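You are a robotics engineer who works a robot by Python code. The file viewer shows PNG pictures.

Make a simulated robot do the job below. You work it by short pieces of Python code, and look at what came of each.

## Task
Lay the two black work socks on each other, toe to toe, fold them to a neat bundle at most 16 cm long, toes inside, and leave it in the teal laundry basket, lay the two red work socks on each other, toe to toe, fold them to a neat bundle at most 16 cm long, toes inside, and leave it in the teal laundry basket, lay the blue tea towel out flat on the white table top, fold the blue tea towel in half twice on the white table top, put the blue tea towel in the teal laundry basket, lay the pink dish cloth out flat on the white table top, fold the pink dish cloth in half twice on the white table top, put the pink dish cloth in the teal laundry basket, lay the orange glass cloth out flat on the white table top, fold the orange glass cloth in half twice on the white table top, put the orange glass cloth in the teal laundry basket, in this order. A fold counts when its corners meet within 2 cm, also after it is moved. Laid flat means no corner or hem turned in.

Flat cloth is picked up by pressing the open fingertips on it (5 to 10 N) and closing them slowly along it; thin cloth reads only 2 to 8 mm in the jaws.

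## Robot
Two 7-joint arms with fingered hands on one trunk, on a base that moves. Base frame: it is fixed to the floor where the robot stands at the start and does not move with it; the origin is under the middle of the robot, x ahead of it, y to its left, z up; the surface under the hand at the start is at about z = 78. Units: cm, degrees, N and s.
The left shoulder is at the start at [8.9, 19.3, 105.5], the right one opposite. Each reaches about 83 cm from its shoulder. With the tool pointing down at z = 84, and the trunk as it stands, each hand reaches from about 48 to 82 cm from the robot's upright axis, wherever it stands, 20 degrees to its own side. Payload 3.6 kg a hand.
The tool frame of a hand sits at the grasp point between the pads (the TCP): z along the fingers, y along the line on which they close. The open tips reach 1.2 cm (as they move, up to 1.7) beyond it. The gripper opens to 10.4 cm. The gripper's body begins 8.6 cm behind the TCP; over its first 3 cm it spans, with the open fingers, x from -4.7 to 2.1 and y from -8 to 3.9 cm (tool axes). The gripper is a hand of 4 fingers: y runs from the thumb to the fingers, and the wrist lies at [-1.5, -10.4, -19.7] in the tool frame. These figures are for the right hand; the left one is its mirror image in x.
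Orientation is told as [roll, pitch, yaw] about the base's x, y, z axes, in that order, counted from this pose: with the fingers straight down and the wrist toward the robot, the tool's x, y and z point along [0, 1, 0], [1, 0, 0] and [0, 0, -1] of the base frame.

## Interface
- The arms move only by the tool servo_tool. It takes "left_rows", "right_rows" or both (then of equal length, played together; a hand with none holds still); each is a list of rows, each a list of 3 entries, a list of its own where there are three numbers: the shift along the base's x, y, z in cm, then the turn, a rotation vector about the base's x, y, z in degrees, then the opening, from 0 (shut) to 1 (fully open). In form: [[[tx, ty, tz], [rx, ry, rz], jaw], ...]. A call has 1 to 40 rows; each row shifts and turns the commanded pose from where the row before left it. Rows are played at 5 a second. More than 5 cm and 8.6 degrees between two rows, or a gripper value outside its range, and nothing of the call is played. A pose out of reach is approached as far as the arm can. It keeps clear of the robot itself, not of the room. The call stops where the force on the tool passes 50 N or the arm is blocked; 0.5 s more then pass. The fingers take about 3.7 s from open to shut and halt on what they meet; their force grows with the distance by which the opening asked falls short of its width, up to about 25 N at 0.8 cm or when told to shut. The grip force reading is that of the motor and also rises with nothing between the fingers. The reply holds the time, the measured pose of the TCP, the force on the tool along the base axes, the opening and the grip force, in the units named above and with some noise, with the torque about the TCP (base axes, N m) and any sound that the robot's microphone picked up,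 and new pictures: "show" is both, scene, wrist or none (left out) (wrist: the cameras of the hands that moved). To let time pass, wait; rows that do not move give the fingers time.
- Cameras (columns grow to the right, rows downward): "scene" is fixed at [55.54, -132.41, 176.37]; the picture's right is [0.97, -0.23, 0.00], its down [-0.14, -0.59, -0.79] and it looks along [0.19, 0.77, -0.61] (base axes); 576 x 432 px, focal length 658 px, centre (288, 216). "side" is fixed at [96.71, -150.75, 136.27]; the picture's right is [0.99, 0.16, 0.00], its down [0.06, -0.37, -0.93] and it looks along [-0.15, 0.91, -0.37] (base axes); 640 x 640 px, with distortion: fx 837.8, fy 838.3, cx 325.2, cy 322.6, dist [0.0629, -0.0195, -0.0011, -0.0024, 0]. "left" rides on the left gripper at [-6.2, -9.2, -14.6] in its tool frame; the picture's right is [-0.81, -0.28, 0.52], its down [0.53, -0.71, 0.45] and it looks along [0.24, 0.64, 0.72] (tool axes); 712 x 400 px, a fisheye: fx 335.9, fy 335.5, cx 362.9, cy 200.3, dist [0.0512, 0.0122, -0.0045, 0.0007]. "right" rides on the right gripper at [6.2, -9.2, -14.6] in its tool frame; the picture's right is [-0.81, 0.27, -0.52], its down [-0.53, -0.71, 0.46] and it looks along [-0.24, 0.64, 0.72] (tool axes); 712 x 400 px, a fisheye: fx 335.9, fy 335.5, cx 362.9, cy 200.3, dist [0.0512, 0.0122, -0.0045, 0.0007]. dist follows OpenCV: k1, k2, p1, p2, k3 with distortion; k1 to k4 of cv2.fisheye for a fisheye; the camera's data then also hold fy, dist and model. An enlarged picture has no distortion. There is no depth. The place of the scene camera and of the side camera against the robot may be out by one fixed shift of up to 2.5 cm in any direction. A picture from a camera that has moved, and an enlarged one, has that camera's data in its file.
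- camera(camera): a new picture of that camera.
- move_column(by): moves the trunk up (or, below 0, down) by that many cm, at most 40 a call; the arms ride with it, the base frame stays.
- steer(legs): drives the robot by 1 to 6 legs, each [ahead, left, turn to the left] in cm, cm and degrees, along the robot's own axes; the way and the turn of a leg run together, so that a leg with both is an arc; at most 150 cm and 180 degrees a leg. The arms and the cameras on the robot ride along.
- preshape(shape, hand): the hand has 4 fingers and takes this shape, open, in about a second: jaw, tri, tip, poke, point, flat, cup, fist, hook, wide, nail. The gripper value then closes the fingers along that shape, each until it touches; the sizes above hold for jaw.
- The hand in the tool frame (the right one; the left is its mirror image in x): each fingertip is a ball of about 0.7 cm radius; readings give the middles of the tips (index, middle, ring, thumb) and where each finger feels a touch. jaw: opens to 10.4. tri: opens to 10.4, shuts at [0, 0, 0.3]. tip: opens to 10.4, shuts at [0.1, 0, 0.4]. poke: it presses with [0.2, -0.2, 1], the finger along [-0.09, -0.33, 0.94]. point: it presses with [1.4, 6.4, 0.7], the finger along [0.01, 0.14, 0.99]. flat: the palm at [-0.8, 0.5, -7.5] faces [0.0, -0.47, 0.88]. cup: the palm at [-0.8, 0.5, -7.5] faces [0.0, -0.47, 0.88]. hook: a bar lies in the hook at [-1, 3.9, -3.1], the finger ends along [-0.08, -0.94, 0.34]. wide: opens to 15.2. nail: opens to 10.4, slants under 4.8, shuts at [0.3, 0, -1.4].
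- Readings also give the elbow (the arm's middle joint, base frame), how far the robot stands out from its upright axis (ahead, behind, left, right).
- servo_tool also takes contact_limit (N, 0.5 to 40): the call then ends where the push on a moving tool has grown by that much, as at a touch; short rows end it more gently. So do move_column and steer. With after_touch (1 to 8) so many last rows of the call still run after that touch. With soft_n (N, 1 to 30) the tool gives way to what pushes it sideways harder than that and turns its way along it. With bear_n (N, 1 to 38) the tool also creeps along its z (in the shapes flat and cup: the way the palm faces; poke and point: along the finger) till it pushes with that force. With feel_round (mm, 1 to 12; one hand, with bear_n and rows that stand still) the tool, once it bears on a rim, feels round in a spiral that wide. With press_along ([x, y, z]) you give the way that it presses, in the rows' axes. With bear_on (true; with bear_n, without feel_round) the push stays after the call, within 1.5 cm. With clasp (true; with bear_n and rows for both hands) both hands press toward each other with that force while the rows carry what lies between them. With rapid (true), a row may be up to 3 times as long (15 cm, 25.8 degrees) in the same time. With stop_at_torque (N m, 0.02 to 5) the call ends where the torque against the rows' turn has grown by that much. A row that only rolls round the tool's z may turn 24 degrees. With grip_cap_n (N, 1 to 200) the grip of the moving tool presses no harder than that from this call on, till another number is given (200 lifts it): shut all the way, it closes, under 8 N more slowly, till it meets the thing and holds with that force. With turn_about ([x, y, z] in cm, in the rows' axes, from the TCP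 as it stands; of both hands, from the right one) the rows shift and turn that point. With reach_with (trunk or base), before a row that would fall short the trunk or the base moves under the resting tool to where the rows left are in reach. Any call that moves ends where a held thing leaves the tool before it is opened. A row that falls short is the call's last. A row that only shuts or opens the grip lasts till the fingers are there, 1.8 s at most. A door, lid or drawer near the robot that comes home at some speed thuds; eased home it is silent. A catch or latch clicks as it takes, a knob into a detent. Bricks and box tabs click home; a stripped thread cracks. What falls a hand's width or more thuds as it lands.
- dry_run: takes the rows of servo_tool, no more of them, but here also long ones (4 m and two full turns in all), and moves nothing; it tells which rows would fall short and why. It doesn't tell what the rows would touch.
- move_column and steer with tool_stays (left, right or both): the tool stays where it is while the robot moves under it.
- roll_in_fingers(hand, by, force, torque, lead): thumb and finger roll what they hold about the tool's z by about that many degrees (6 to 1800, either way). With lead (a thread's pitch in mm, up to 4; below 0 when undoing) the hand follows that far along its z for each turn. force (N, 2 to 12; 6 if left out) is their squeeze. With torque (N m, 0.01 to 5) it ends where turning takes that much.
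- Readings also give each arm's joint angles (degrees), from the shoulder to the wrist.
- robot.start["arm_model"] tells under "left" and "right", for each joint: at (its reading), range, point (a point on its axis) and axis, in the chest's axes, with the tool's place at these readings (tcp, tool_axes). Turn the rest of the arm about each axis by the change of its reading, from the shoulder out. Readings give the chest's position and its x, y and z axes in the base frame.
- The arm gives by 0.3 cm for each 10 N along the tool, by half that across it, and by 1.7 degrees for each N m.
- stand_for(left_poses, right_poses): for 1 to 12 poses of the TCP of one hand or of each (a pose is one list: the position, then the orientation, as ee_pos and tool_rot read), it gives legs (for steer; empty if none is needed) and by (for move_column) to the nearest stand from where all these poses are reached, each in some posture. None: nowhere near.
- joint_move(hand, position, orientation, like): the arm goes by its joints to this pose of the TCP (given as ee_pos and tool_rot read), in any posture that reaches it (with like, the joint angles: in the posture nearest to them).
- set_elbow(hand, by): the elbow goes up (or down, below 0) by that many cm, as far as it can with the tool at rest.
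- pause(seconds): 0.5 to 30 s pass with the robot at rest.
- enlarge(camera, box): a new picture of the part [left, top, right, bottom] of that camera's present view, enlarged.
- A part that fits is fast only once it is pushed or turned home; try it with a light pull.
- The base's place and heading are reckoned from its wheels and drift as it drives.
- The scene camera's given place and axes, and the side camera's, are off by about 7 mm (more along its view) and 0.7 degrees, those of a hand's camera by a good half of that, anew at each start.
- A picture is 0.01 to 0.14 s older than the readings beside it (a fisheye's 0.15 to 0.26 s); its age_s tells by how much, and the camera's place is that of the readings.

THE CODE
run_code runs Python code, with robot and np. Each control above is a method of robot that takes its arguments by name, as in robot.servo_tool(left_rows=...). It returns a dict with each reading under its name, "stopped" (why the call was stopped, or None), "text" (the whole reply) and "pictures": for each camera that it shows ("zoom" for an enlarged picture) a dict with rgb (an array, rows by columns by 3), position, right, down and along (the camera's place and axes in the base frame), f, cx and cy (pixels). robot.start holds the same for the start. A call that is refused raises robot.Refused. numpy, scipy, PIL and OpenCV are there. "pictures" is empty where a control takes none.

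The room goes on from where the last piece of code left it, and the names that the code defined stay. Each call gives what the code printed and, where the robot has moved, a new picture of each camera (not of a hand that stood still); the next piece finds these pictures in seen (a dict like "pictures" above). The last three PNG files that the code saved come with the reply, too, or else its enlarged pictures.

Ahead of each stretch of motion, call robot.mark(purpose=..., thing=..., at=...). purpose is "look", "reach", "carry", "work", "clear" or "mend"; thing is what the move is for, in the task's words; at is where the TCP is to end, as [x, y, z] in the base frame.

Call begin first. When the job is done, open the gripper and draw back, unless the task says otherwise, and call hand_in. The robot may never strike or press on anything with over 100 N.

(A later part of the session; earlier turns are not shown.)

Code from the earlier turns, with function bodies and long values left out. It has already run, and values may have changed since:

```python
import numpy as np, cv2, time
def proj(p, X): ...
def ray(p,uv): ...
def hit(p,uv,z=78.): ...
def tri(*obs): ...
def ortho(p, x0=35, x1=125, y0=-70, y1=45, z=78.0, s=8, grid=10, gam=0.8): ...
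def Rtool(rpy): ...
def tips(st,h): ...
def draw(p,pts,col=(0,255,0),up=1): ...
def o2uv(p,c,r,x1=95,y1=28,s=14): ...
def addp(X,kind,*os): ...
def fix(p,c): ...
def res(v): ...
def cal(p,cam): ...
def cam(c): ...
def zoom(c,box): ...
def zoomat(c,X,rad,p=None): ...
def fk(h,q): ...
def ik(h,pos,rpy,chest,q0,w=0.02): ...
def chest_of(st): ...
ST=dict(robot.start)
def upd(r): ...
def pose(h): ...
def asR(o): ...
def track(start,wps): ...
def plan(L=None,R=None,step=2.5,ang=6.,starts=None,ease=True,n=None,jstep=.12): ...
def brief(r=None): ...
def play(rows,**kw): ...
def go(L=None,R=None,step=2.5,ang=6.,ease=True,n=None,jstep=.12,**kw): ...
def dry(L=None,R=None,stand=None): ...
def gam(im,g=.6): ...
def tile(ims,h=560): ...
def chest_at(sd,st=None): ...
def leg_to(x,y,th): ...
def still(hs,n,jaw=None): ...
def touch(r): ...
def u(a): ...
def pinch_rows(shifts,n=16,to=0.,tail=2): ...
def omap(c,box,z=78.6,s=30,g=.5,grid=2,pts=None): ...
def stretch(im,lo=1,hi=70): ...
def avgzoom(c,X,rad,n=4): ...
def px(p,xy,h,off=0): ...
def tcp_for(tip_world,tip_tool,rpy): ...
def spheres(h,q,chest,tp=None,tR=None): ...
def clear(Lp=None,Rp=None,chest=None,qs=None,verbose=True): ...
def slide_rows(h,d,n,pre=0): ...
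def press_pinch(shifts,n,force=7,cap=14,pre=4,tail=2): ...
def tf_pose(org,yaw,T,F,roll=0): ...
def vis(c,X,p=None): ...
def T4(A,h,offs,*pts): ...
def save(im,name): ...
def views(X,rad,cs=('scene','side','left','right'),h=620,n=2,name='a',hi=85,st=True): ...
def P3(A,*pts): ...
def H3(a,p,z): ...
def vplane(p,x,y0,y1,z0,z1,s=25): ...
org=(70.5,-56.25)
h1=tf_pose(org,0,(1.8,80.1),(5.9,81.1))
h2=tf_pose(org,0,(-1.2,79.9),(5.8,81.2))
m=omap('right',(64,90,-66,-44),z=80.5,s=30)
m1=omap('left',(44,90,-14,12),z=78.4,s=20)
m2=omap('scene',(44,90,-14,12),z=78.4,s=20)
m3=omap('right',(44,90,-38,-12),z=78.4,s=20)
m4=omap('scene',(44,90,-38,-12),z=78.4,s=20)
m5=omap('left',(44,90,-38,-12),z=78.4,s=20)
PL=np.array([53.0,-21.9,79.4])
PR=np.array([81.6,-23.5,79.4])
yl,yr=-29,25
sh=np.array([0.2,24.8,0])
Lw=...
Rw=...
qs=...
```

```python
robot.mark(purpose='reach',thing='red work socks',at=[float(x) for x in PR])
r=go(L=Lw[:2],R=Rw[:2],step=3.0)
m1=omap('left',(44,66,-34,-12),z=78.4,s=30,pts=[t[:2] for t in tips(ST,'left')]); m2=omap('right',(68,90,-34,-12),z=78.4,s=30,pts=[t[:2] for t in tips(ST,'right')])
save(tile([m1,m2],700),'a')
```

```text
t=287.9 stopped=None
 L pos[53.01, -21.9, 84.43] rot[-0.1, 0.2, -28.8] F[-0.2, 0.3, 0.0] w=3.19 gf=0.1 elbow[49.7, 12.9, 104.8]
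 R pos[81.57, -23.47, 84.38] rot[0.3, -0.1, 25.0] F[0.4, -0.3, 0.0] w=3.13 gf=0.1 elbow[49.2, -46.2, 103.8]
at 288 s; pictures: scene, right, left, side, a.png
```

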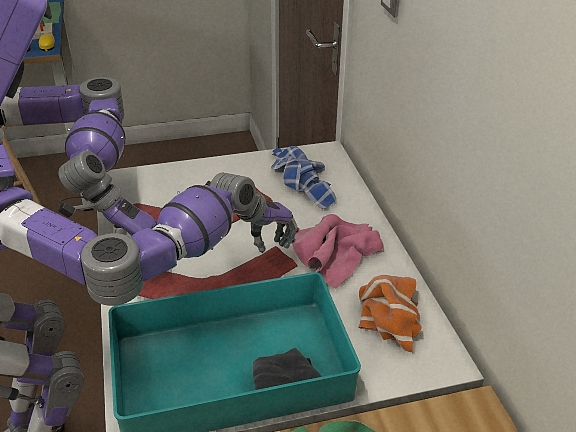

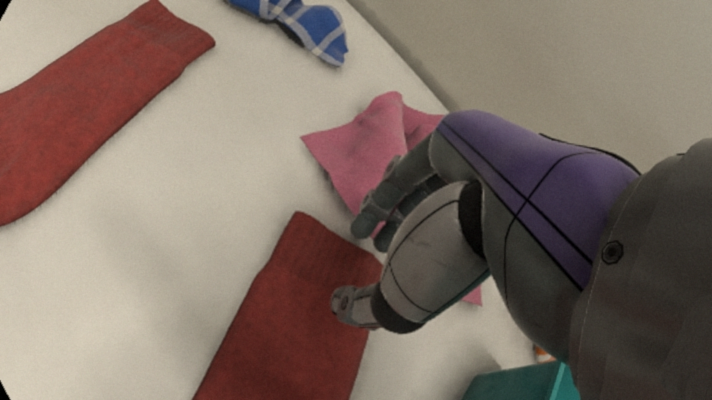

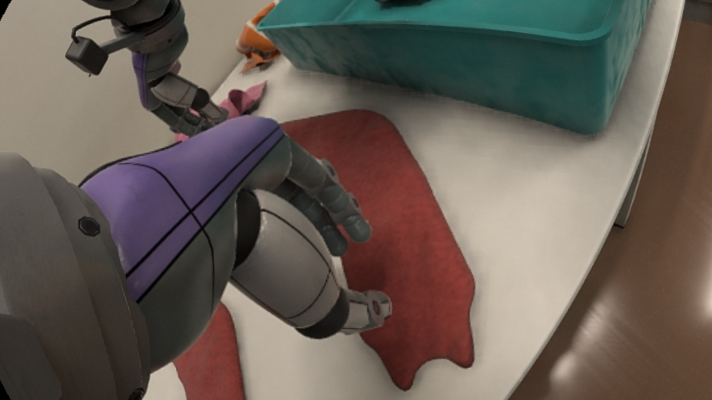

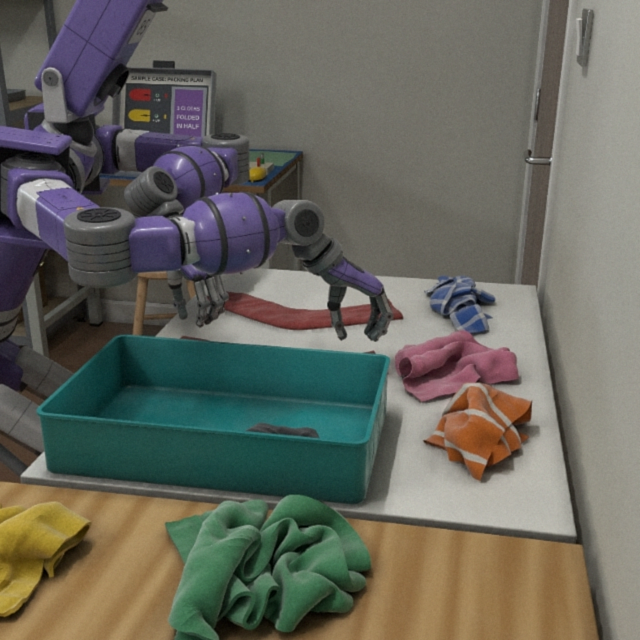

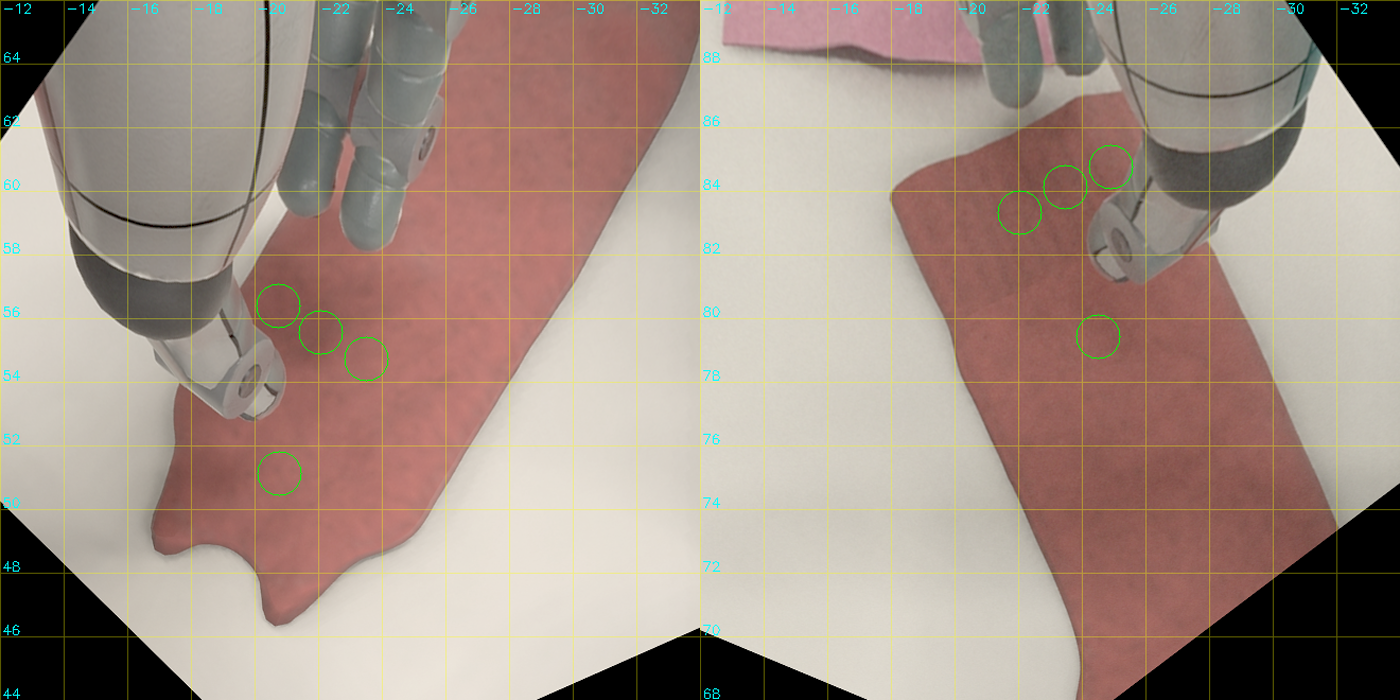

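```python
r=go(L=[(PL+[0,-.2,.25],[0,0,yl],.3)],R=[(PR+[-.2,0,.25],[0,0,yr],.3)],step=1.0,contact_limit=8)
r=press_pinch({'left':u(yl)*1.3,'right':-u(yr)*1.3},n=8,force=7,cap=14)
A=views([54,-22,80],6,cs=('left',),name='a',h=500); B=views([81,-24,80],6,cs=('scene','right'),name='b',h=500)
```

```text
t=290.3 stopped=None
 L pos[53.01, -22.09, 79.61] rot[0.0, -0.1, -29.0] F[-0.2, 0.1, 0.2] w=3.19 gf=0.0 elbow[48.7, 12.9, 97.2]
 R pos[81.39, -23.52, 79.62] rot[-0.1, 0.2, 25.0] F[0.2, -0.1, 0.6] w=3.19 gf=0.2 elbow[49.2, -46.1, 102.2]
t=294.2 stopped=None
 L pos[54.1, -22.79, 79.21] rot[-0.1, -0.4, -29.1] F[-1.6, 0.6, 6.9] w=0.95 gf=14.1 elbow[48.6, 12.4, 97.0]
 R pos[80.29, -23.95, 79.24] rot[-0.1, -0.4, 25.0] F[0.9, 0.4, 7.9] w=0.72 gf=13.8 elbow[48.3, -46.9, 102.1]
   left_fingertips: [[-0.56, 0.77, 0.29], [1.01, 0.85, 0.29], [2.74, 0.65, 0.05], [-0.15, -0.59, -0.06]]
   right_fingertips: [[0.65, 0.8, 0.28], [-1.13, 0.81, 0.21], [-2.75, 0.61, 0.01], [0.09, -0.21, -0.04]]
at 294 s; pictures: scene, right, left, side, a.png, b.png
```

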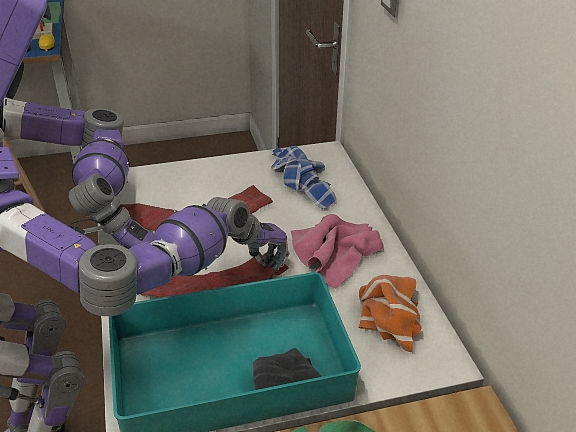

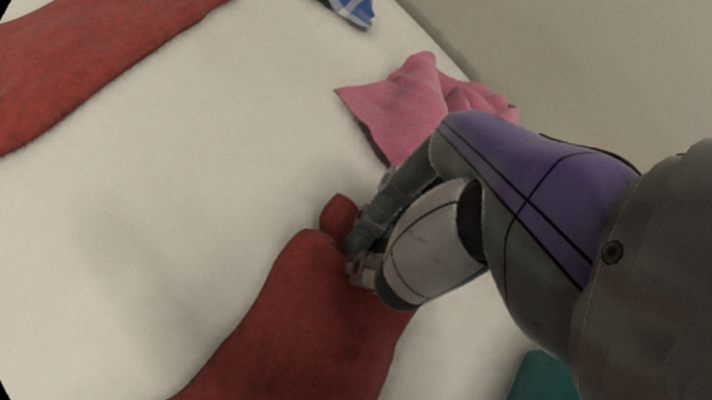

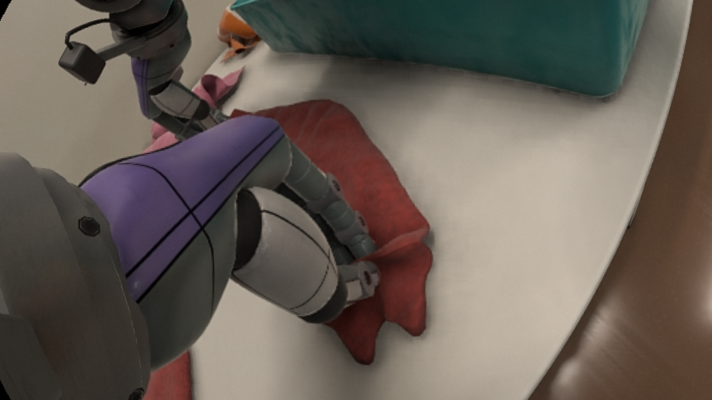

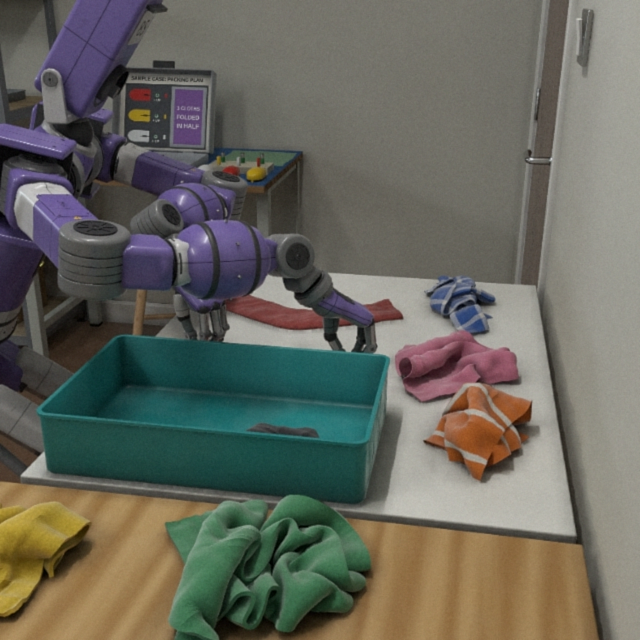

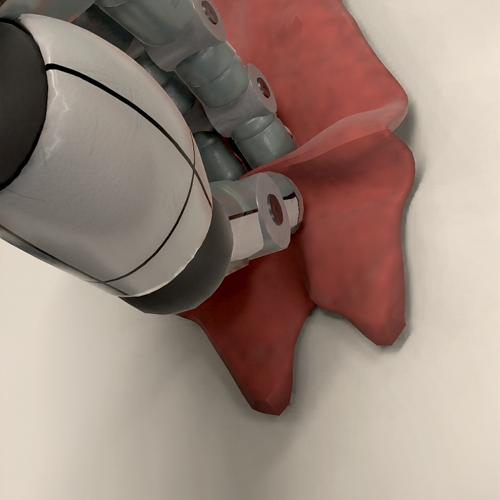

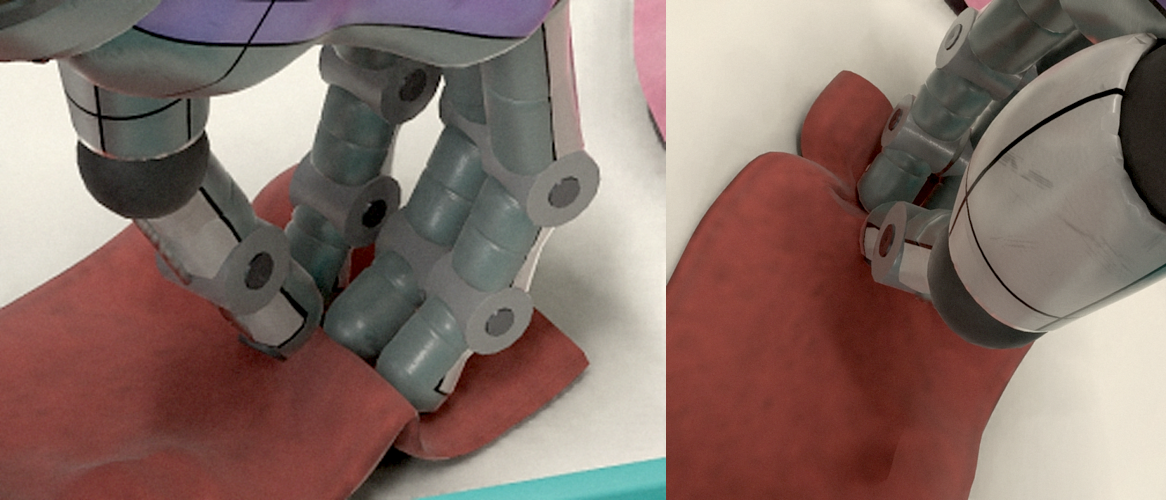

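```python
GL=np.array([54.1,-22.79,79.3]); GR=np.array([80.29,-23.95,79.3])
robot.mark(purpose='carry',thing='red work socks',at=[float(x) for x in GR+[.2,24.7,.6]])
Lw=[(GL+[0,0,2.5],None,0.),(GL+[.1,3,8],None,0.),(GL+[.2,10,10.7],None,0.),(GL+[.2,16,10.7],None,0.)]
Rw=[(GR+[0,0,2.5],None,0.),(GR+[.1,3,8],None,0.),(GR+[.2,10,10.7],None,0.),(GR+[.2,16,10.7],None,0.)]
r=go(L=Lw,R=Rw,step=1.6); touch(r)
A=views([67,-6,84],22,cs=('scene','side'),name='a',h=700,st=False)
m1=omap('left',(44,66,-10,12),z=78.4,s=30); m2=omap('right',(68,90,-10,12),z=78.4,s=30)
save(tile([m1,m2],700),'b')
```

```text
t=297.9 stopped=None
 L pos[54.27, -6.81, 89.64] rot[0.0, -0.2, -29.1] F[0.1, -0.2, 0.1] w=0.56 gf=14.5 elbow[46.2, 28.4, 105.9]
 R pos[80.42, -8.14, 89.55] rot[-0.2, 0.1, 25.0] F[0.2, -0.1, 0.1] w=0.25 gf=14.0 elbow[55.7, -37.7, 105.2]
   left_fingertips: [[-0.51, 0.87, 0.37], [0.96, 0.72, 0.19], [2.73, 0.43, -0.01], [-0.16, -0.58, 0.08]]
   right_fingertips: [[0.72, 0.75, 0.32], [-1.07, 0.68, 0.36], [-2.65, 0.22, 0.02], [0.06, 0.05, -0.05]]
at 298 s; pictures: scene, right, left, side, a.png, b.png
```

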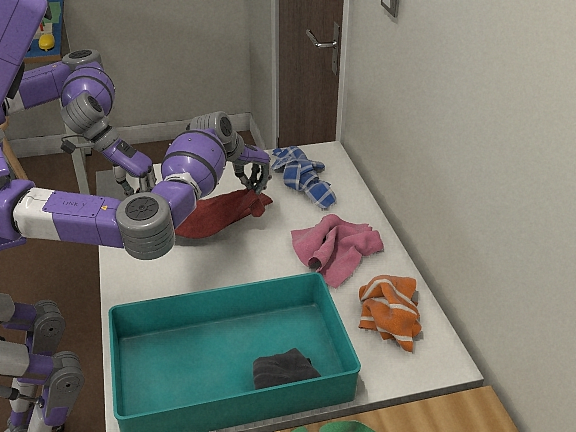

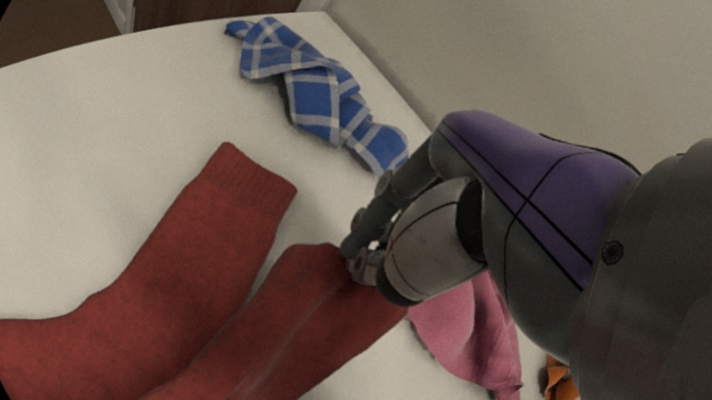

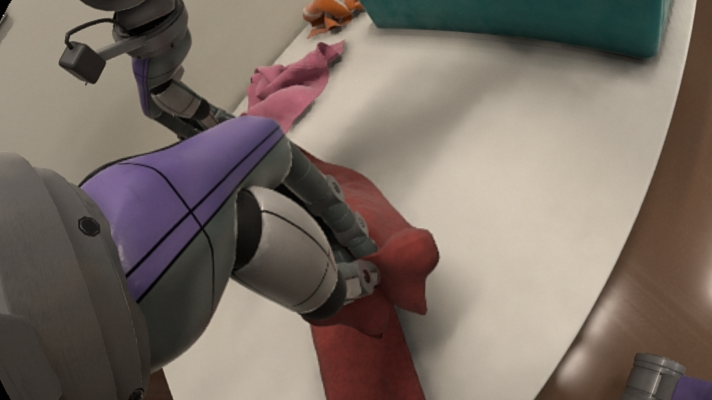

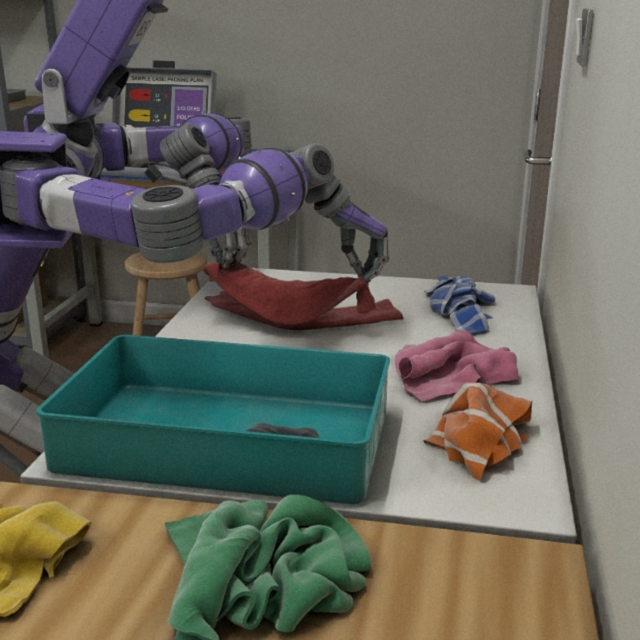

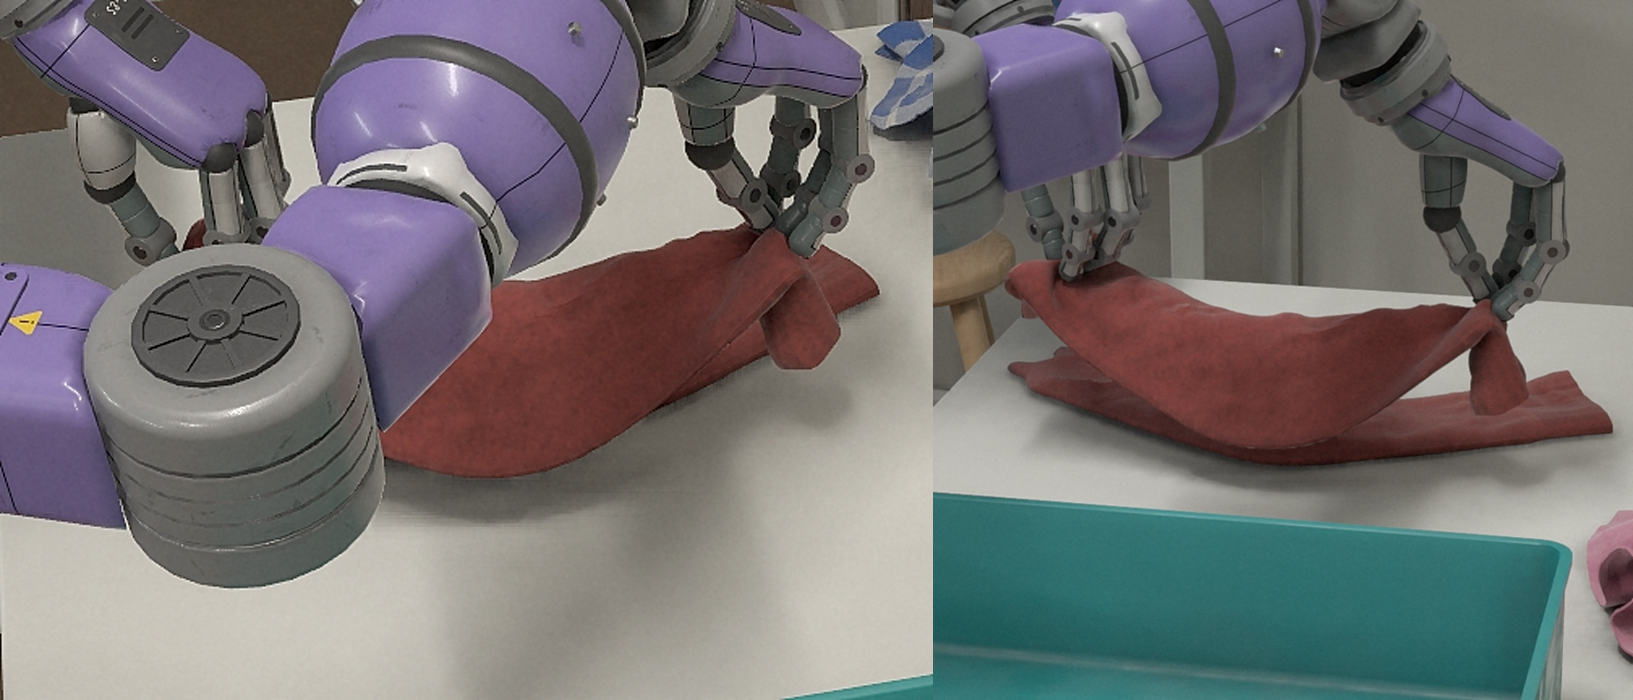

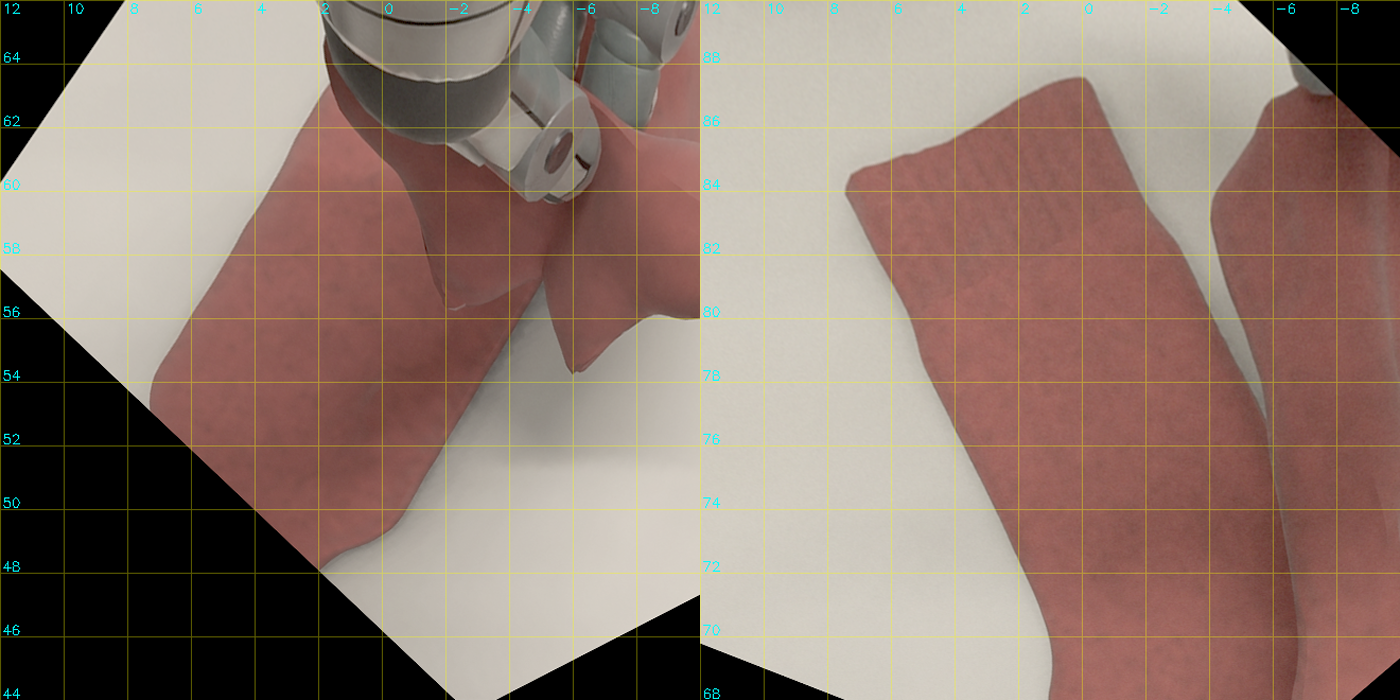

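```python
print('heel',P3(A,(485,477),(1272,447)))
print('cuff corner',P3(A,(810,368),(1500,412)))
B=views([52,-6,87],7,cs=('side','left'),name='a',h=600,st=False)
C=views([81,-8,86],7,cs=('scene','side','left'),name='b',h=600,st=False)
```

```text
heel (array([66.79, -9.87, 78.51]), [0.9, 0.9])
cuff corner (array([ 81.58, -12.14,  83.12]), [0.17, 0.17])
at 298 s; pictures: a.png, b.png
```

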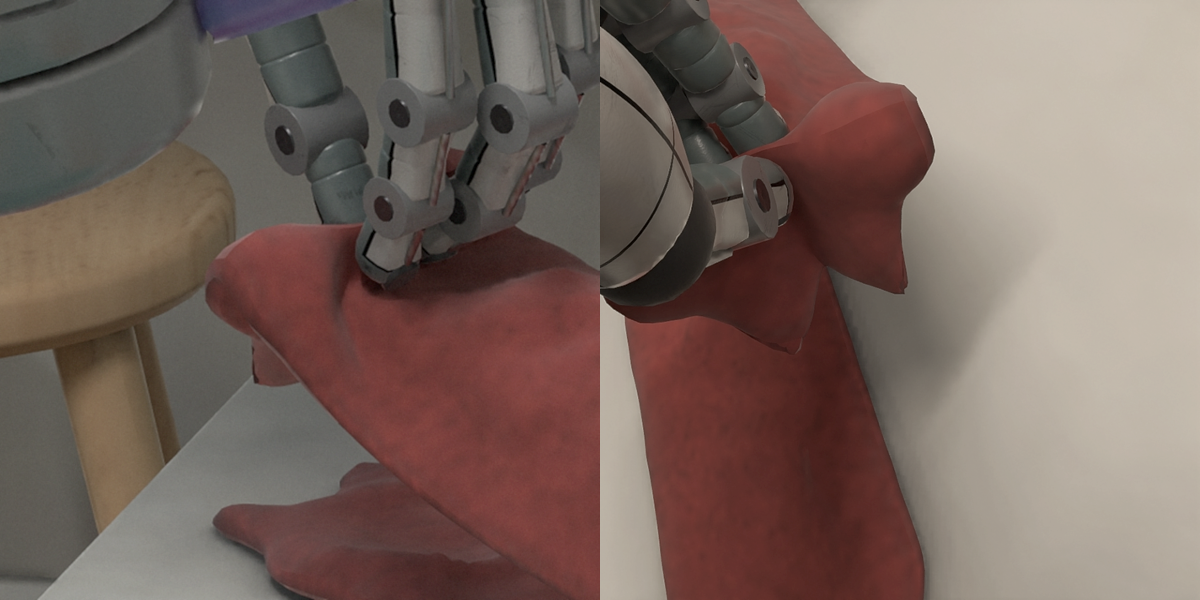

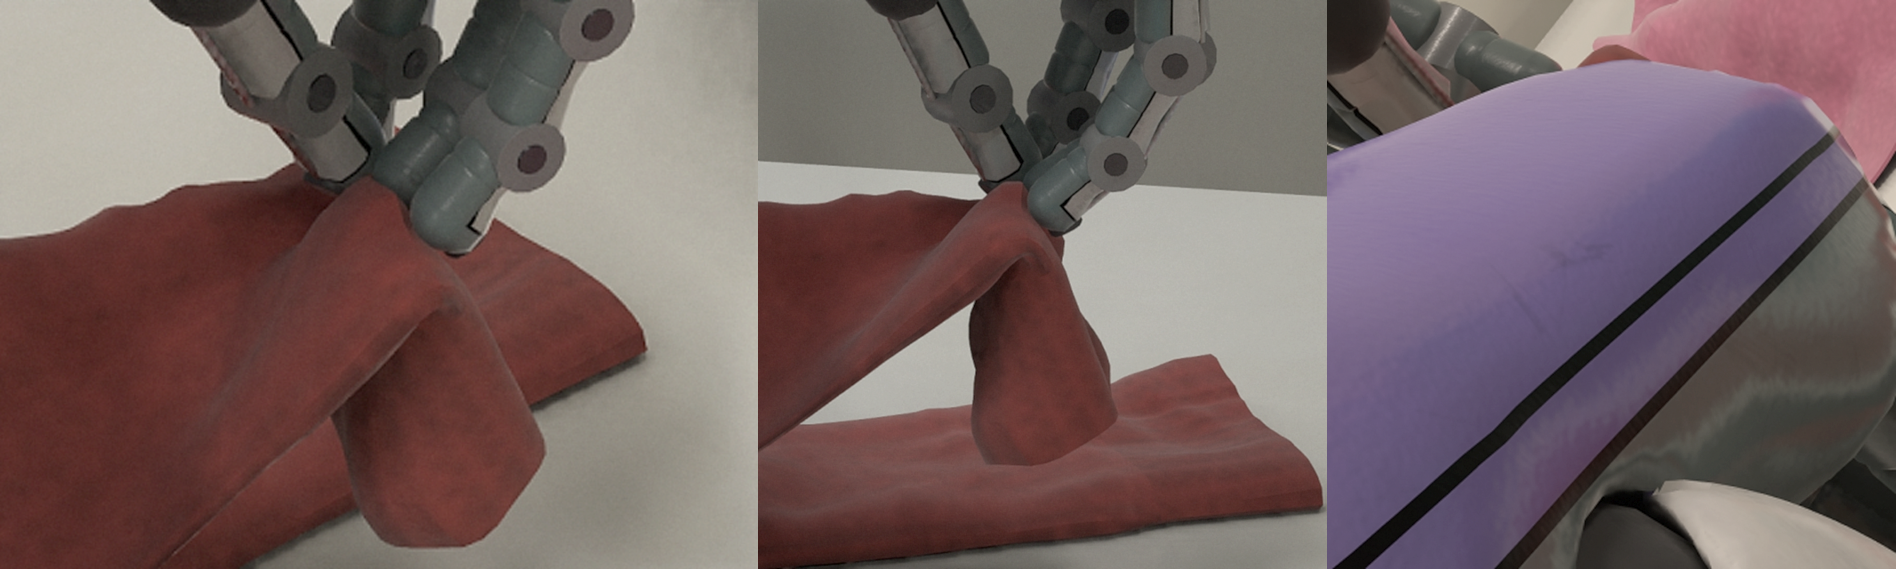

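```python
print('prong',P3(B,(255,382),(905,292)))
FL=GL+[.25,24.8,.6]; FR=GR+[.4,25.2,.6]
arc=[(-6.8,10.2),(-4.4,8.2),(-1.9,5.2),(-.5,2.3),(0,0)]
ox=[.3,.9,1.3,.7,0]; pt=[-10,-20,-22,-12,0]
Lw=[(FL+[0,a,b],[0,0,yl],0.) for a,b in arc]
Rw=[(FR+[o,a,b],[0,p,yr],0.) for (a,b),o,p in zip(arc,ox,pt)]
print(dry(Lw,Rw))
r=go(L=Lw,R=Rw,step=1.0,ang=4); touch(r)
B=views([53,2,79],8,cs=('scene','side','left'),name='a',h=600,st=False)
C=views([82,1,79],8,cs=('scene','side','right'),name='b',h=600,st=False)
```

```text
prong (array([51.17, -6.6 , 85.44]), [0.06, 0.06])
every row is in reach
left fingertips at the last pose, as now bent (base frame): [[54.9, 1.2, 79.5], [55.5, 2.6, 79.7], [56.1, 4.2, 79.9], [53.8, 2.3, 79.8]]
right fingertips at the last pose, as now bent (base frame): [[81.0, 2.2, 79.6], [81.7, 0.6, 79.6], [82.0, -1.1, 79.9], [80.7, 1.3, 79.9]]
t=302.4 stopped=None
 L pos[54.4, 2.05, 79.88] rot[0.0, -0.1, -29.0] F[-0.1, 0.2, 0.5] w=0.56 gf=14.3 elbow[39.1, 36.6, 99.5]
 R pos[80.66, 1.25, 79.92] rot[0.3, -0.1, 25.0] F[0.4, -0.1, 0.7] w=0.25 gf=13.8 elbow[58.0, -30.0, 100.7]
   left_fingertips: [[-0.51, 0.87, 0.37], [0.96, 0.72, 0.19], [2.73, 0.43, -0.01], [-0.16, -0.58, 0.08]]
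   right_fingertips: [[0.72, 0.75, 0.32], [-1.07, 0.68, 0.36], [-2.65, 0.22, 0.02], [0.06, 0.05, -0.05]]
at 303 s; pictures: scene, right, left, side, a.png, b.png
```

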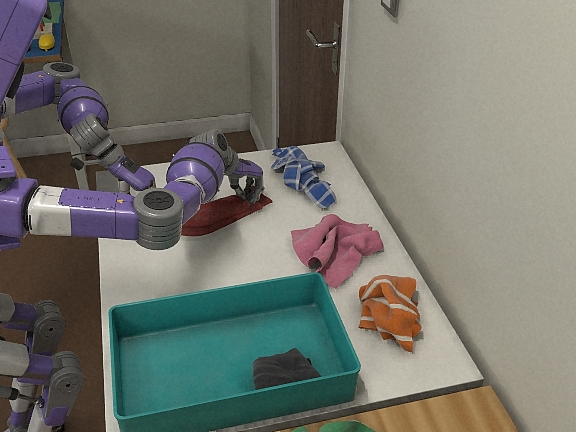

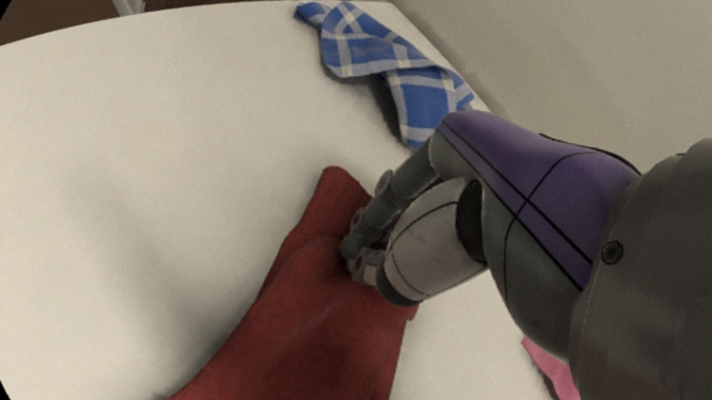

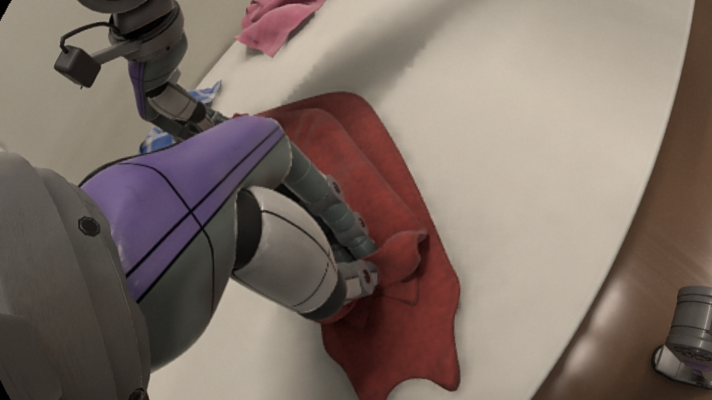

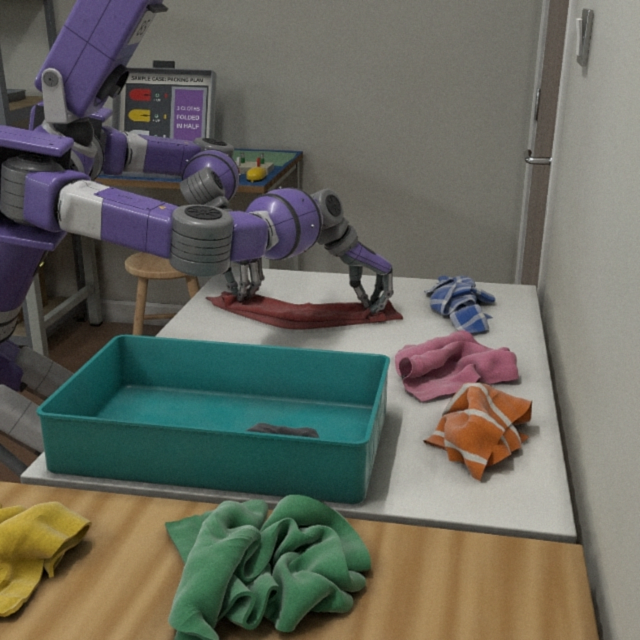

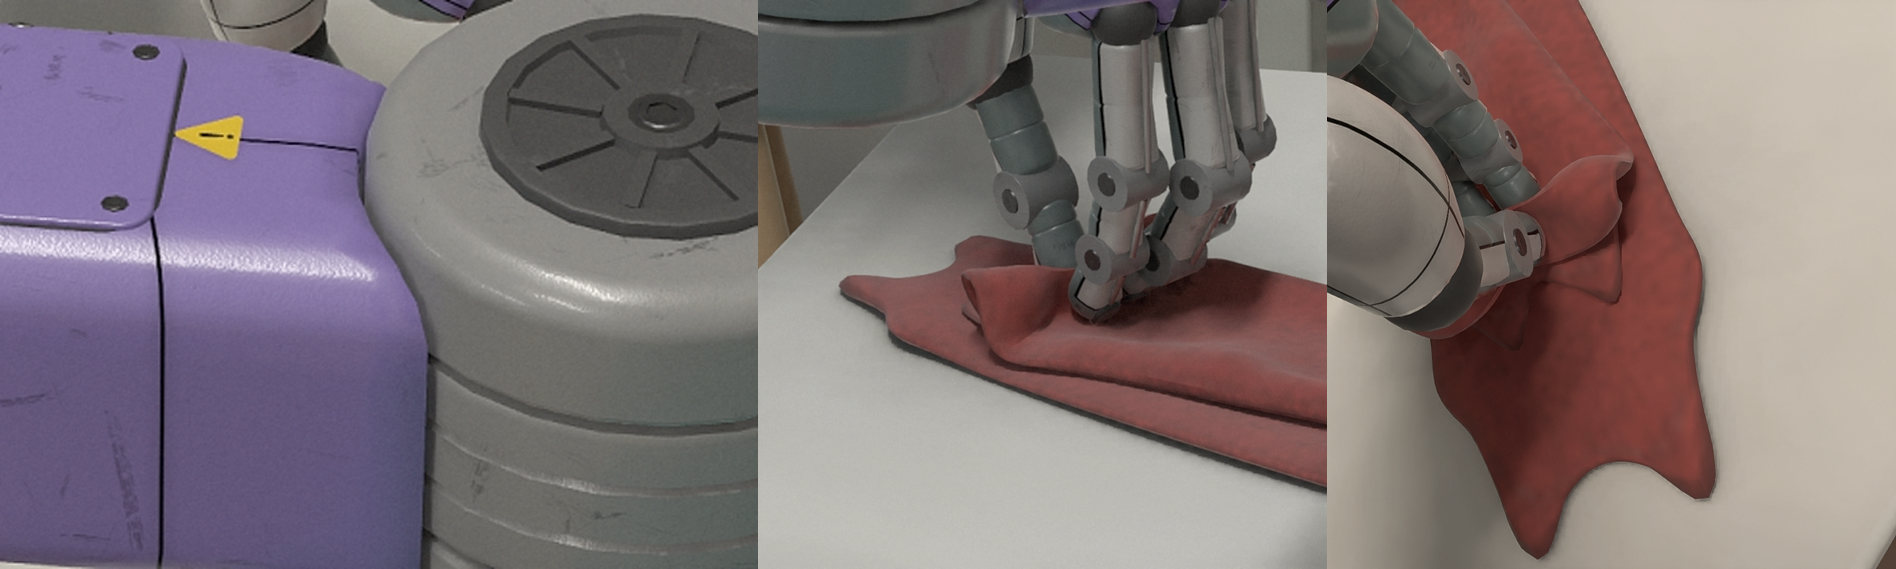

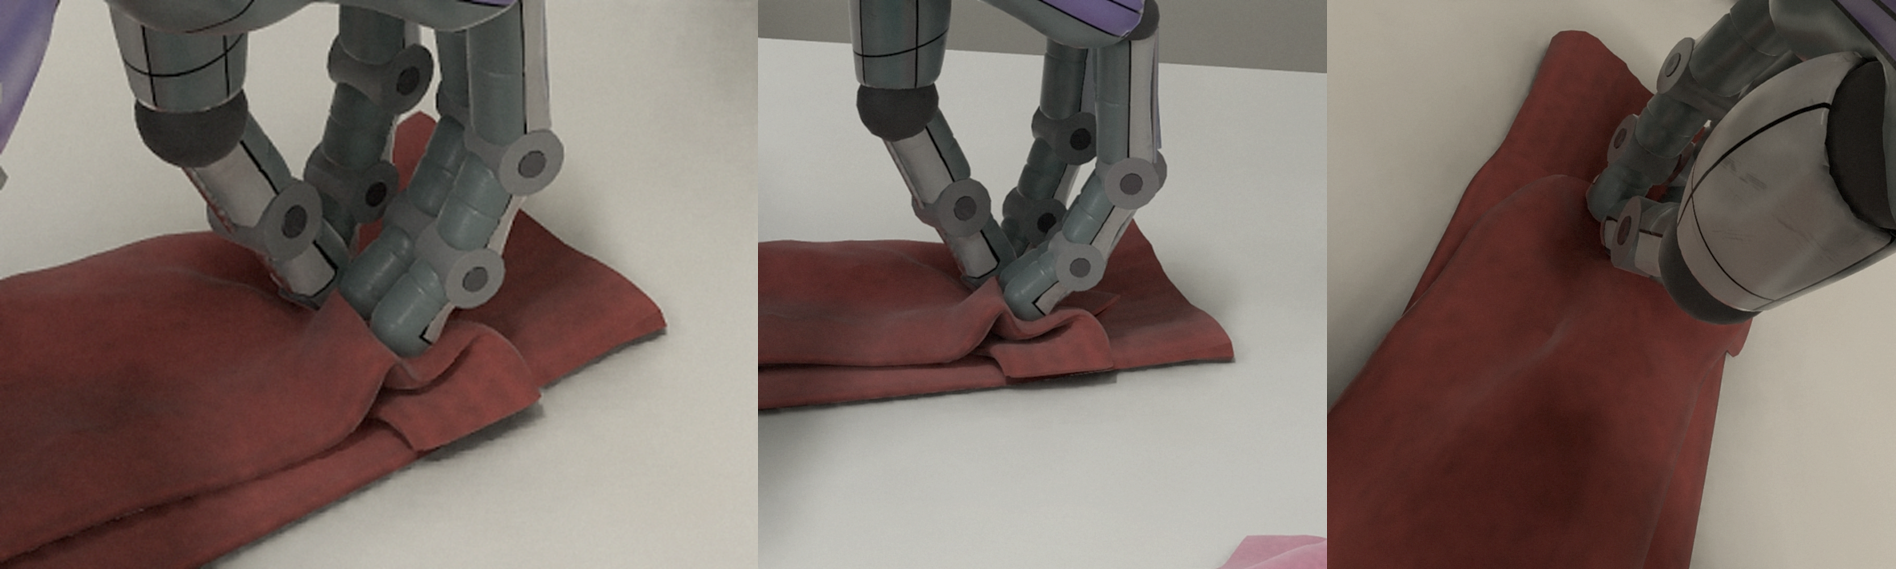

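```python
m1=omap('left',(44,90,-14,12),z=78.8,s=20,g=.6); m2=omap('scene',(44,90,-14,12),z=78.8,s=20,g=.6); m3=omap('right',(44,90,-14,12),z=78.8,s=20,g=.6)
save(tile([m1,m2,m3],920),'a')
A=views([67,-3,79],20,cs=('side',),name='b',h=900,st=True,hi=70)
```

```text
at 303 s; pictures: a.png, b.png
```

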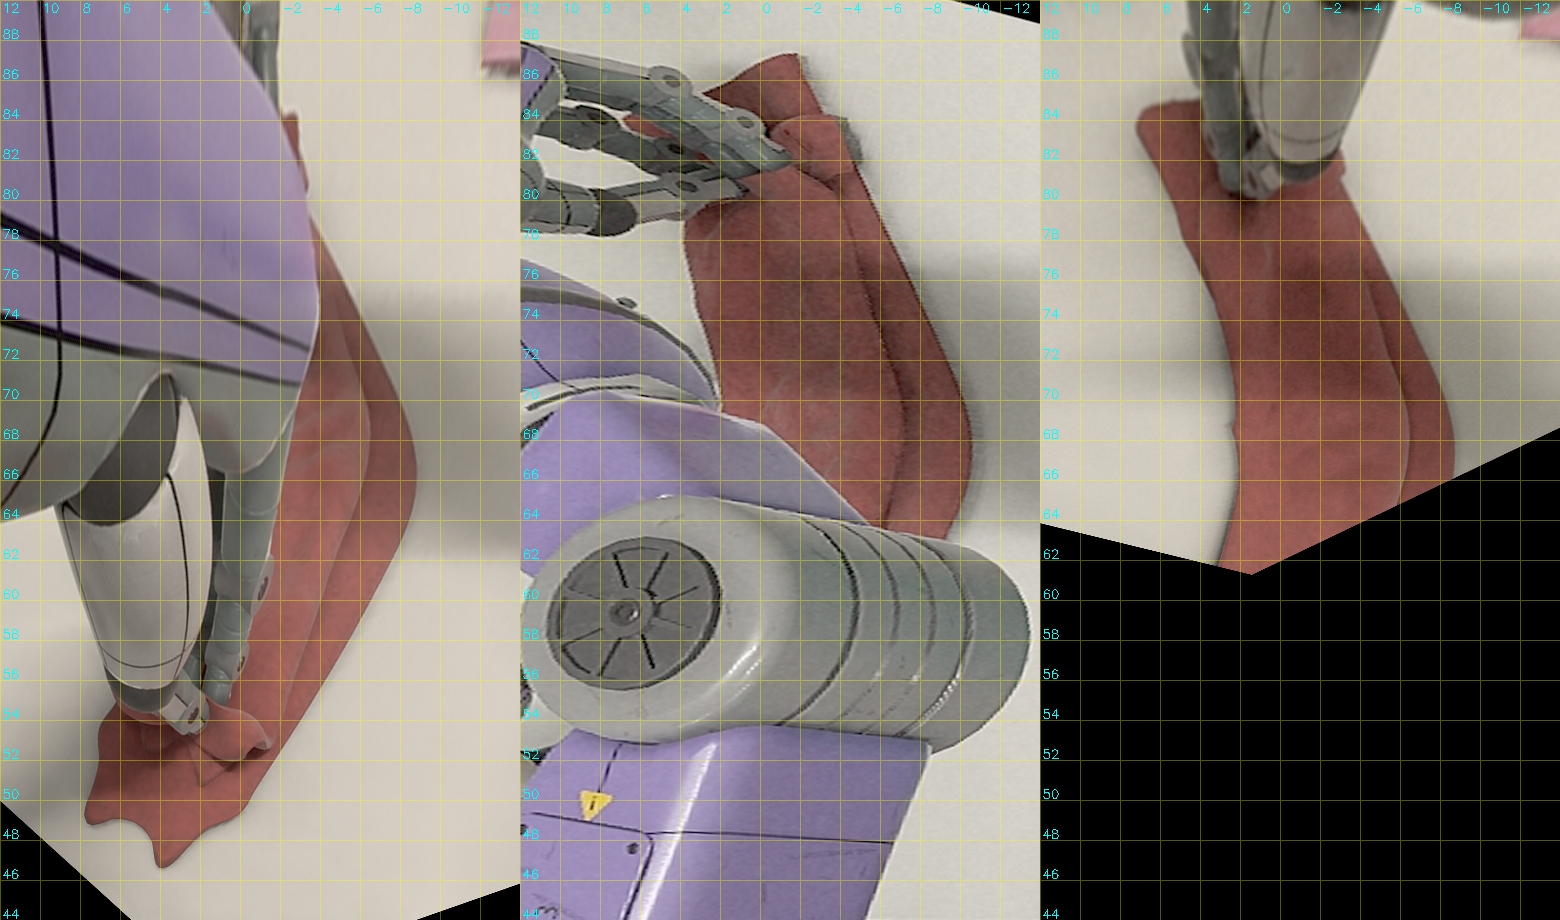

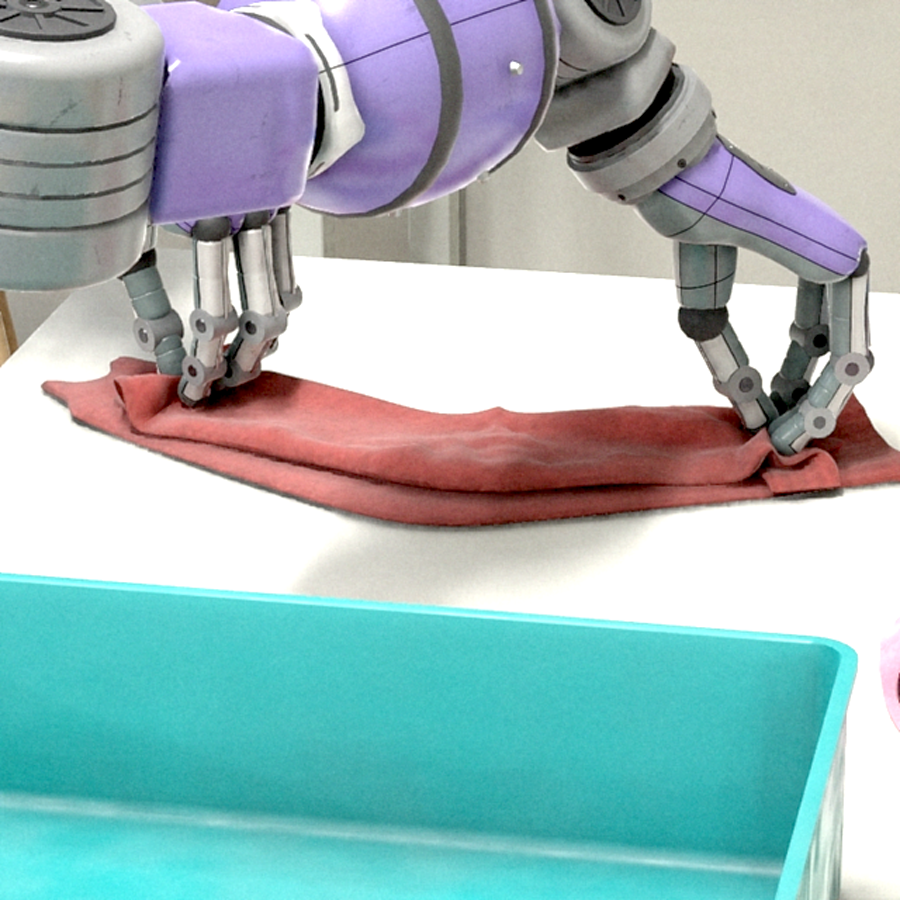

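```python
uf=u(-29)
Lw=[(FL+[-.8,-.5,4.5],[0,0,yl],0.),(FL-uf*3.4+[0,0,6.5],[0,0,yl],0.),(FL-uf*3.4+[0,0,3.6],[0,0,yl],0.),(FL-uf*1.6+[0,0,1.7],[0,0,yl],0.),(FL,[0,0,yl],0.)]
Rw=[(FR+[-2.5,-1.5,7.5],[0,-3,22],0.),([70.5,-4.5,97.5],[0,-8,12],0.),([69.0,-5.5,97],[0,-8,12],0.),([70.0,-6.3,96],[0,-8,12],0.),([71.2,-6.8,94.8],[0,-8,12],0.)]
print(dry(Lw,Rw)); qs=None
for a,b in zip(Lw,Rw):
    print(round(float(np.linalg.norm(np.array(a[0])-b[0])),1),end=' '); d,Q=clear((a[0],a[1]),(b[0],b[1]),qs=qs); qs={h:Q[h][0] for h in Q}
```

```text
every row is in reach
left fingertips at the last pose, as now bent (base frame): [[54.9, 1.1, 79.5], [55.4, 2.6, 79.7], [56.0, 4.2, 79.9], [53.8, 2.2, 79.8]]
right fingertips at the last pose, as now bent (base frame): [[71.8, -5.9, 94.6], [72.1, -7.7, 94.6], [72.0, -9.4, 94.8], [71.2, -6.8, 94.8]]
24.9 gap (8.6, 'knuckle', 'cam') lowest (87.9, 'left', 'knuckle') err 0.0 0.0
23.6 gap (9.0, 'flange', 'cam') lowest (90.4, 'left', 'knuckle') err 0.27 0.0
24.0 gap (9.6, 'wrist', 'cam') lowest (87.7, 'left', 'knuckle') err 0.19 0.0
24.1 gap (10.2, 'wrist', 'cam') lowest (85.8, 'left', 'knuckle') err 0.0 0.0
24.2 gap (10.2, 'wrist', 'cam') lowest (83.8, 'left', 'knuckle') err 0.0 0.0
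at 303 s; pictures: scene, side
```

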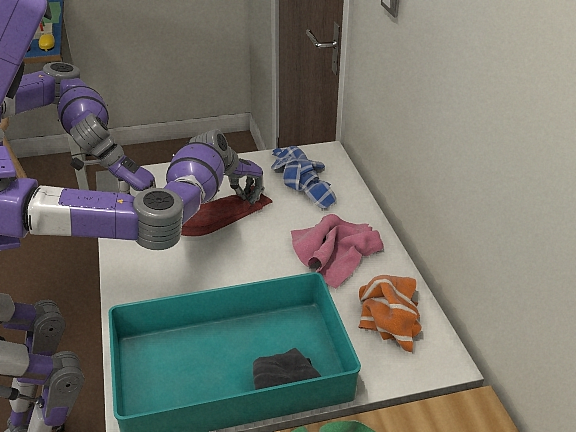

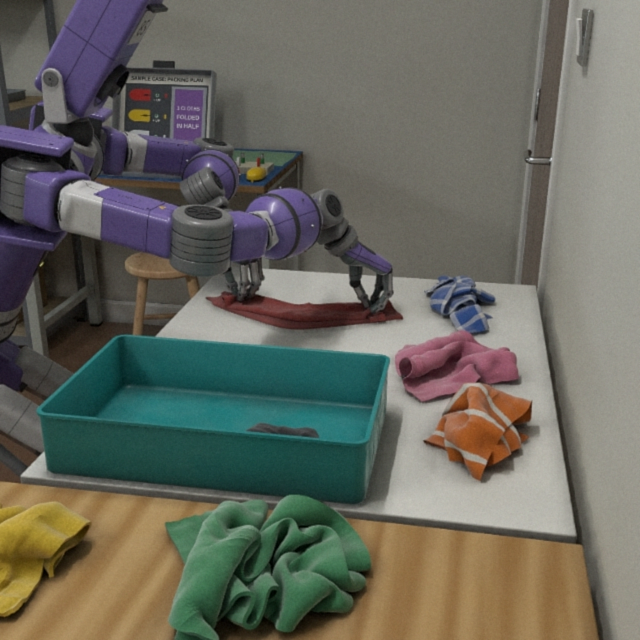

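```python
Rw=[(FR+[-2.2,-1.5,7.8],[0,-3,22],0.),([71,-4.8,98.5],[0,-8,12],0.),([69.4,-5.6,97.8],[0,-8,12],0.),([70.4,-6.3,96.6],[0,-8,12],0.),([71.6,-6.8,95.2],[0,-8,12],0.)]
robot.mark(purpose='mend',thing='red work socks',at=[float(x) for x in FL])
r=go(L=Lw[:3],R=Rw[:3],step=1.5,ang=4); touch(r)
B=views([52,3,81],8,cs=('side','left'),name='a',h=600,st=False)
C=views([62,-2,86],18,cs=('scene','side','right'),name='b',h=600,st=False)
```

```text
t=306.8 stopped=None
 L pos[51.38, 3.65, 83.46] rot[0.0, -0.1, -29.0] F[0.1, 0.1, 0.2] w=0.56 gf=14.4 elbow[37.5, 38.41, 101.6]
 R pos[69.38, -5.56, 97.78] rot[-0.1, -7.9, 12.1] F[-0.1, 0.1, 0.6] w=0.25 gf=14.1 elbow[55.4, -37.7, 108.7]
   left_fingertips: [[-0.51, 0.87, 0.37], [0.96, 0.72, 0.19], [2.73, 0.43, -0.01], [-0.16, -0.58, 0.08]]
   right_fingertips: [[0.72, 0.75, 0.32], [-1.07, 0.68, 0.36], [-2.65, 0.22, 0.02], [0.06, 0.05, -0.05]]
at 307 s; pictures: scene, right, left, side, a.png, b.png
```

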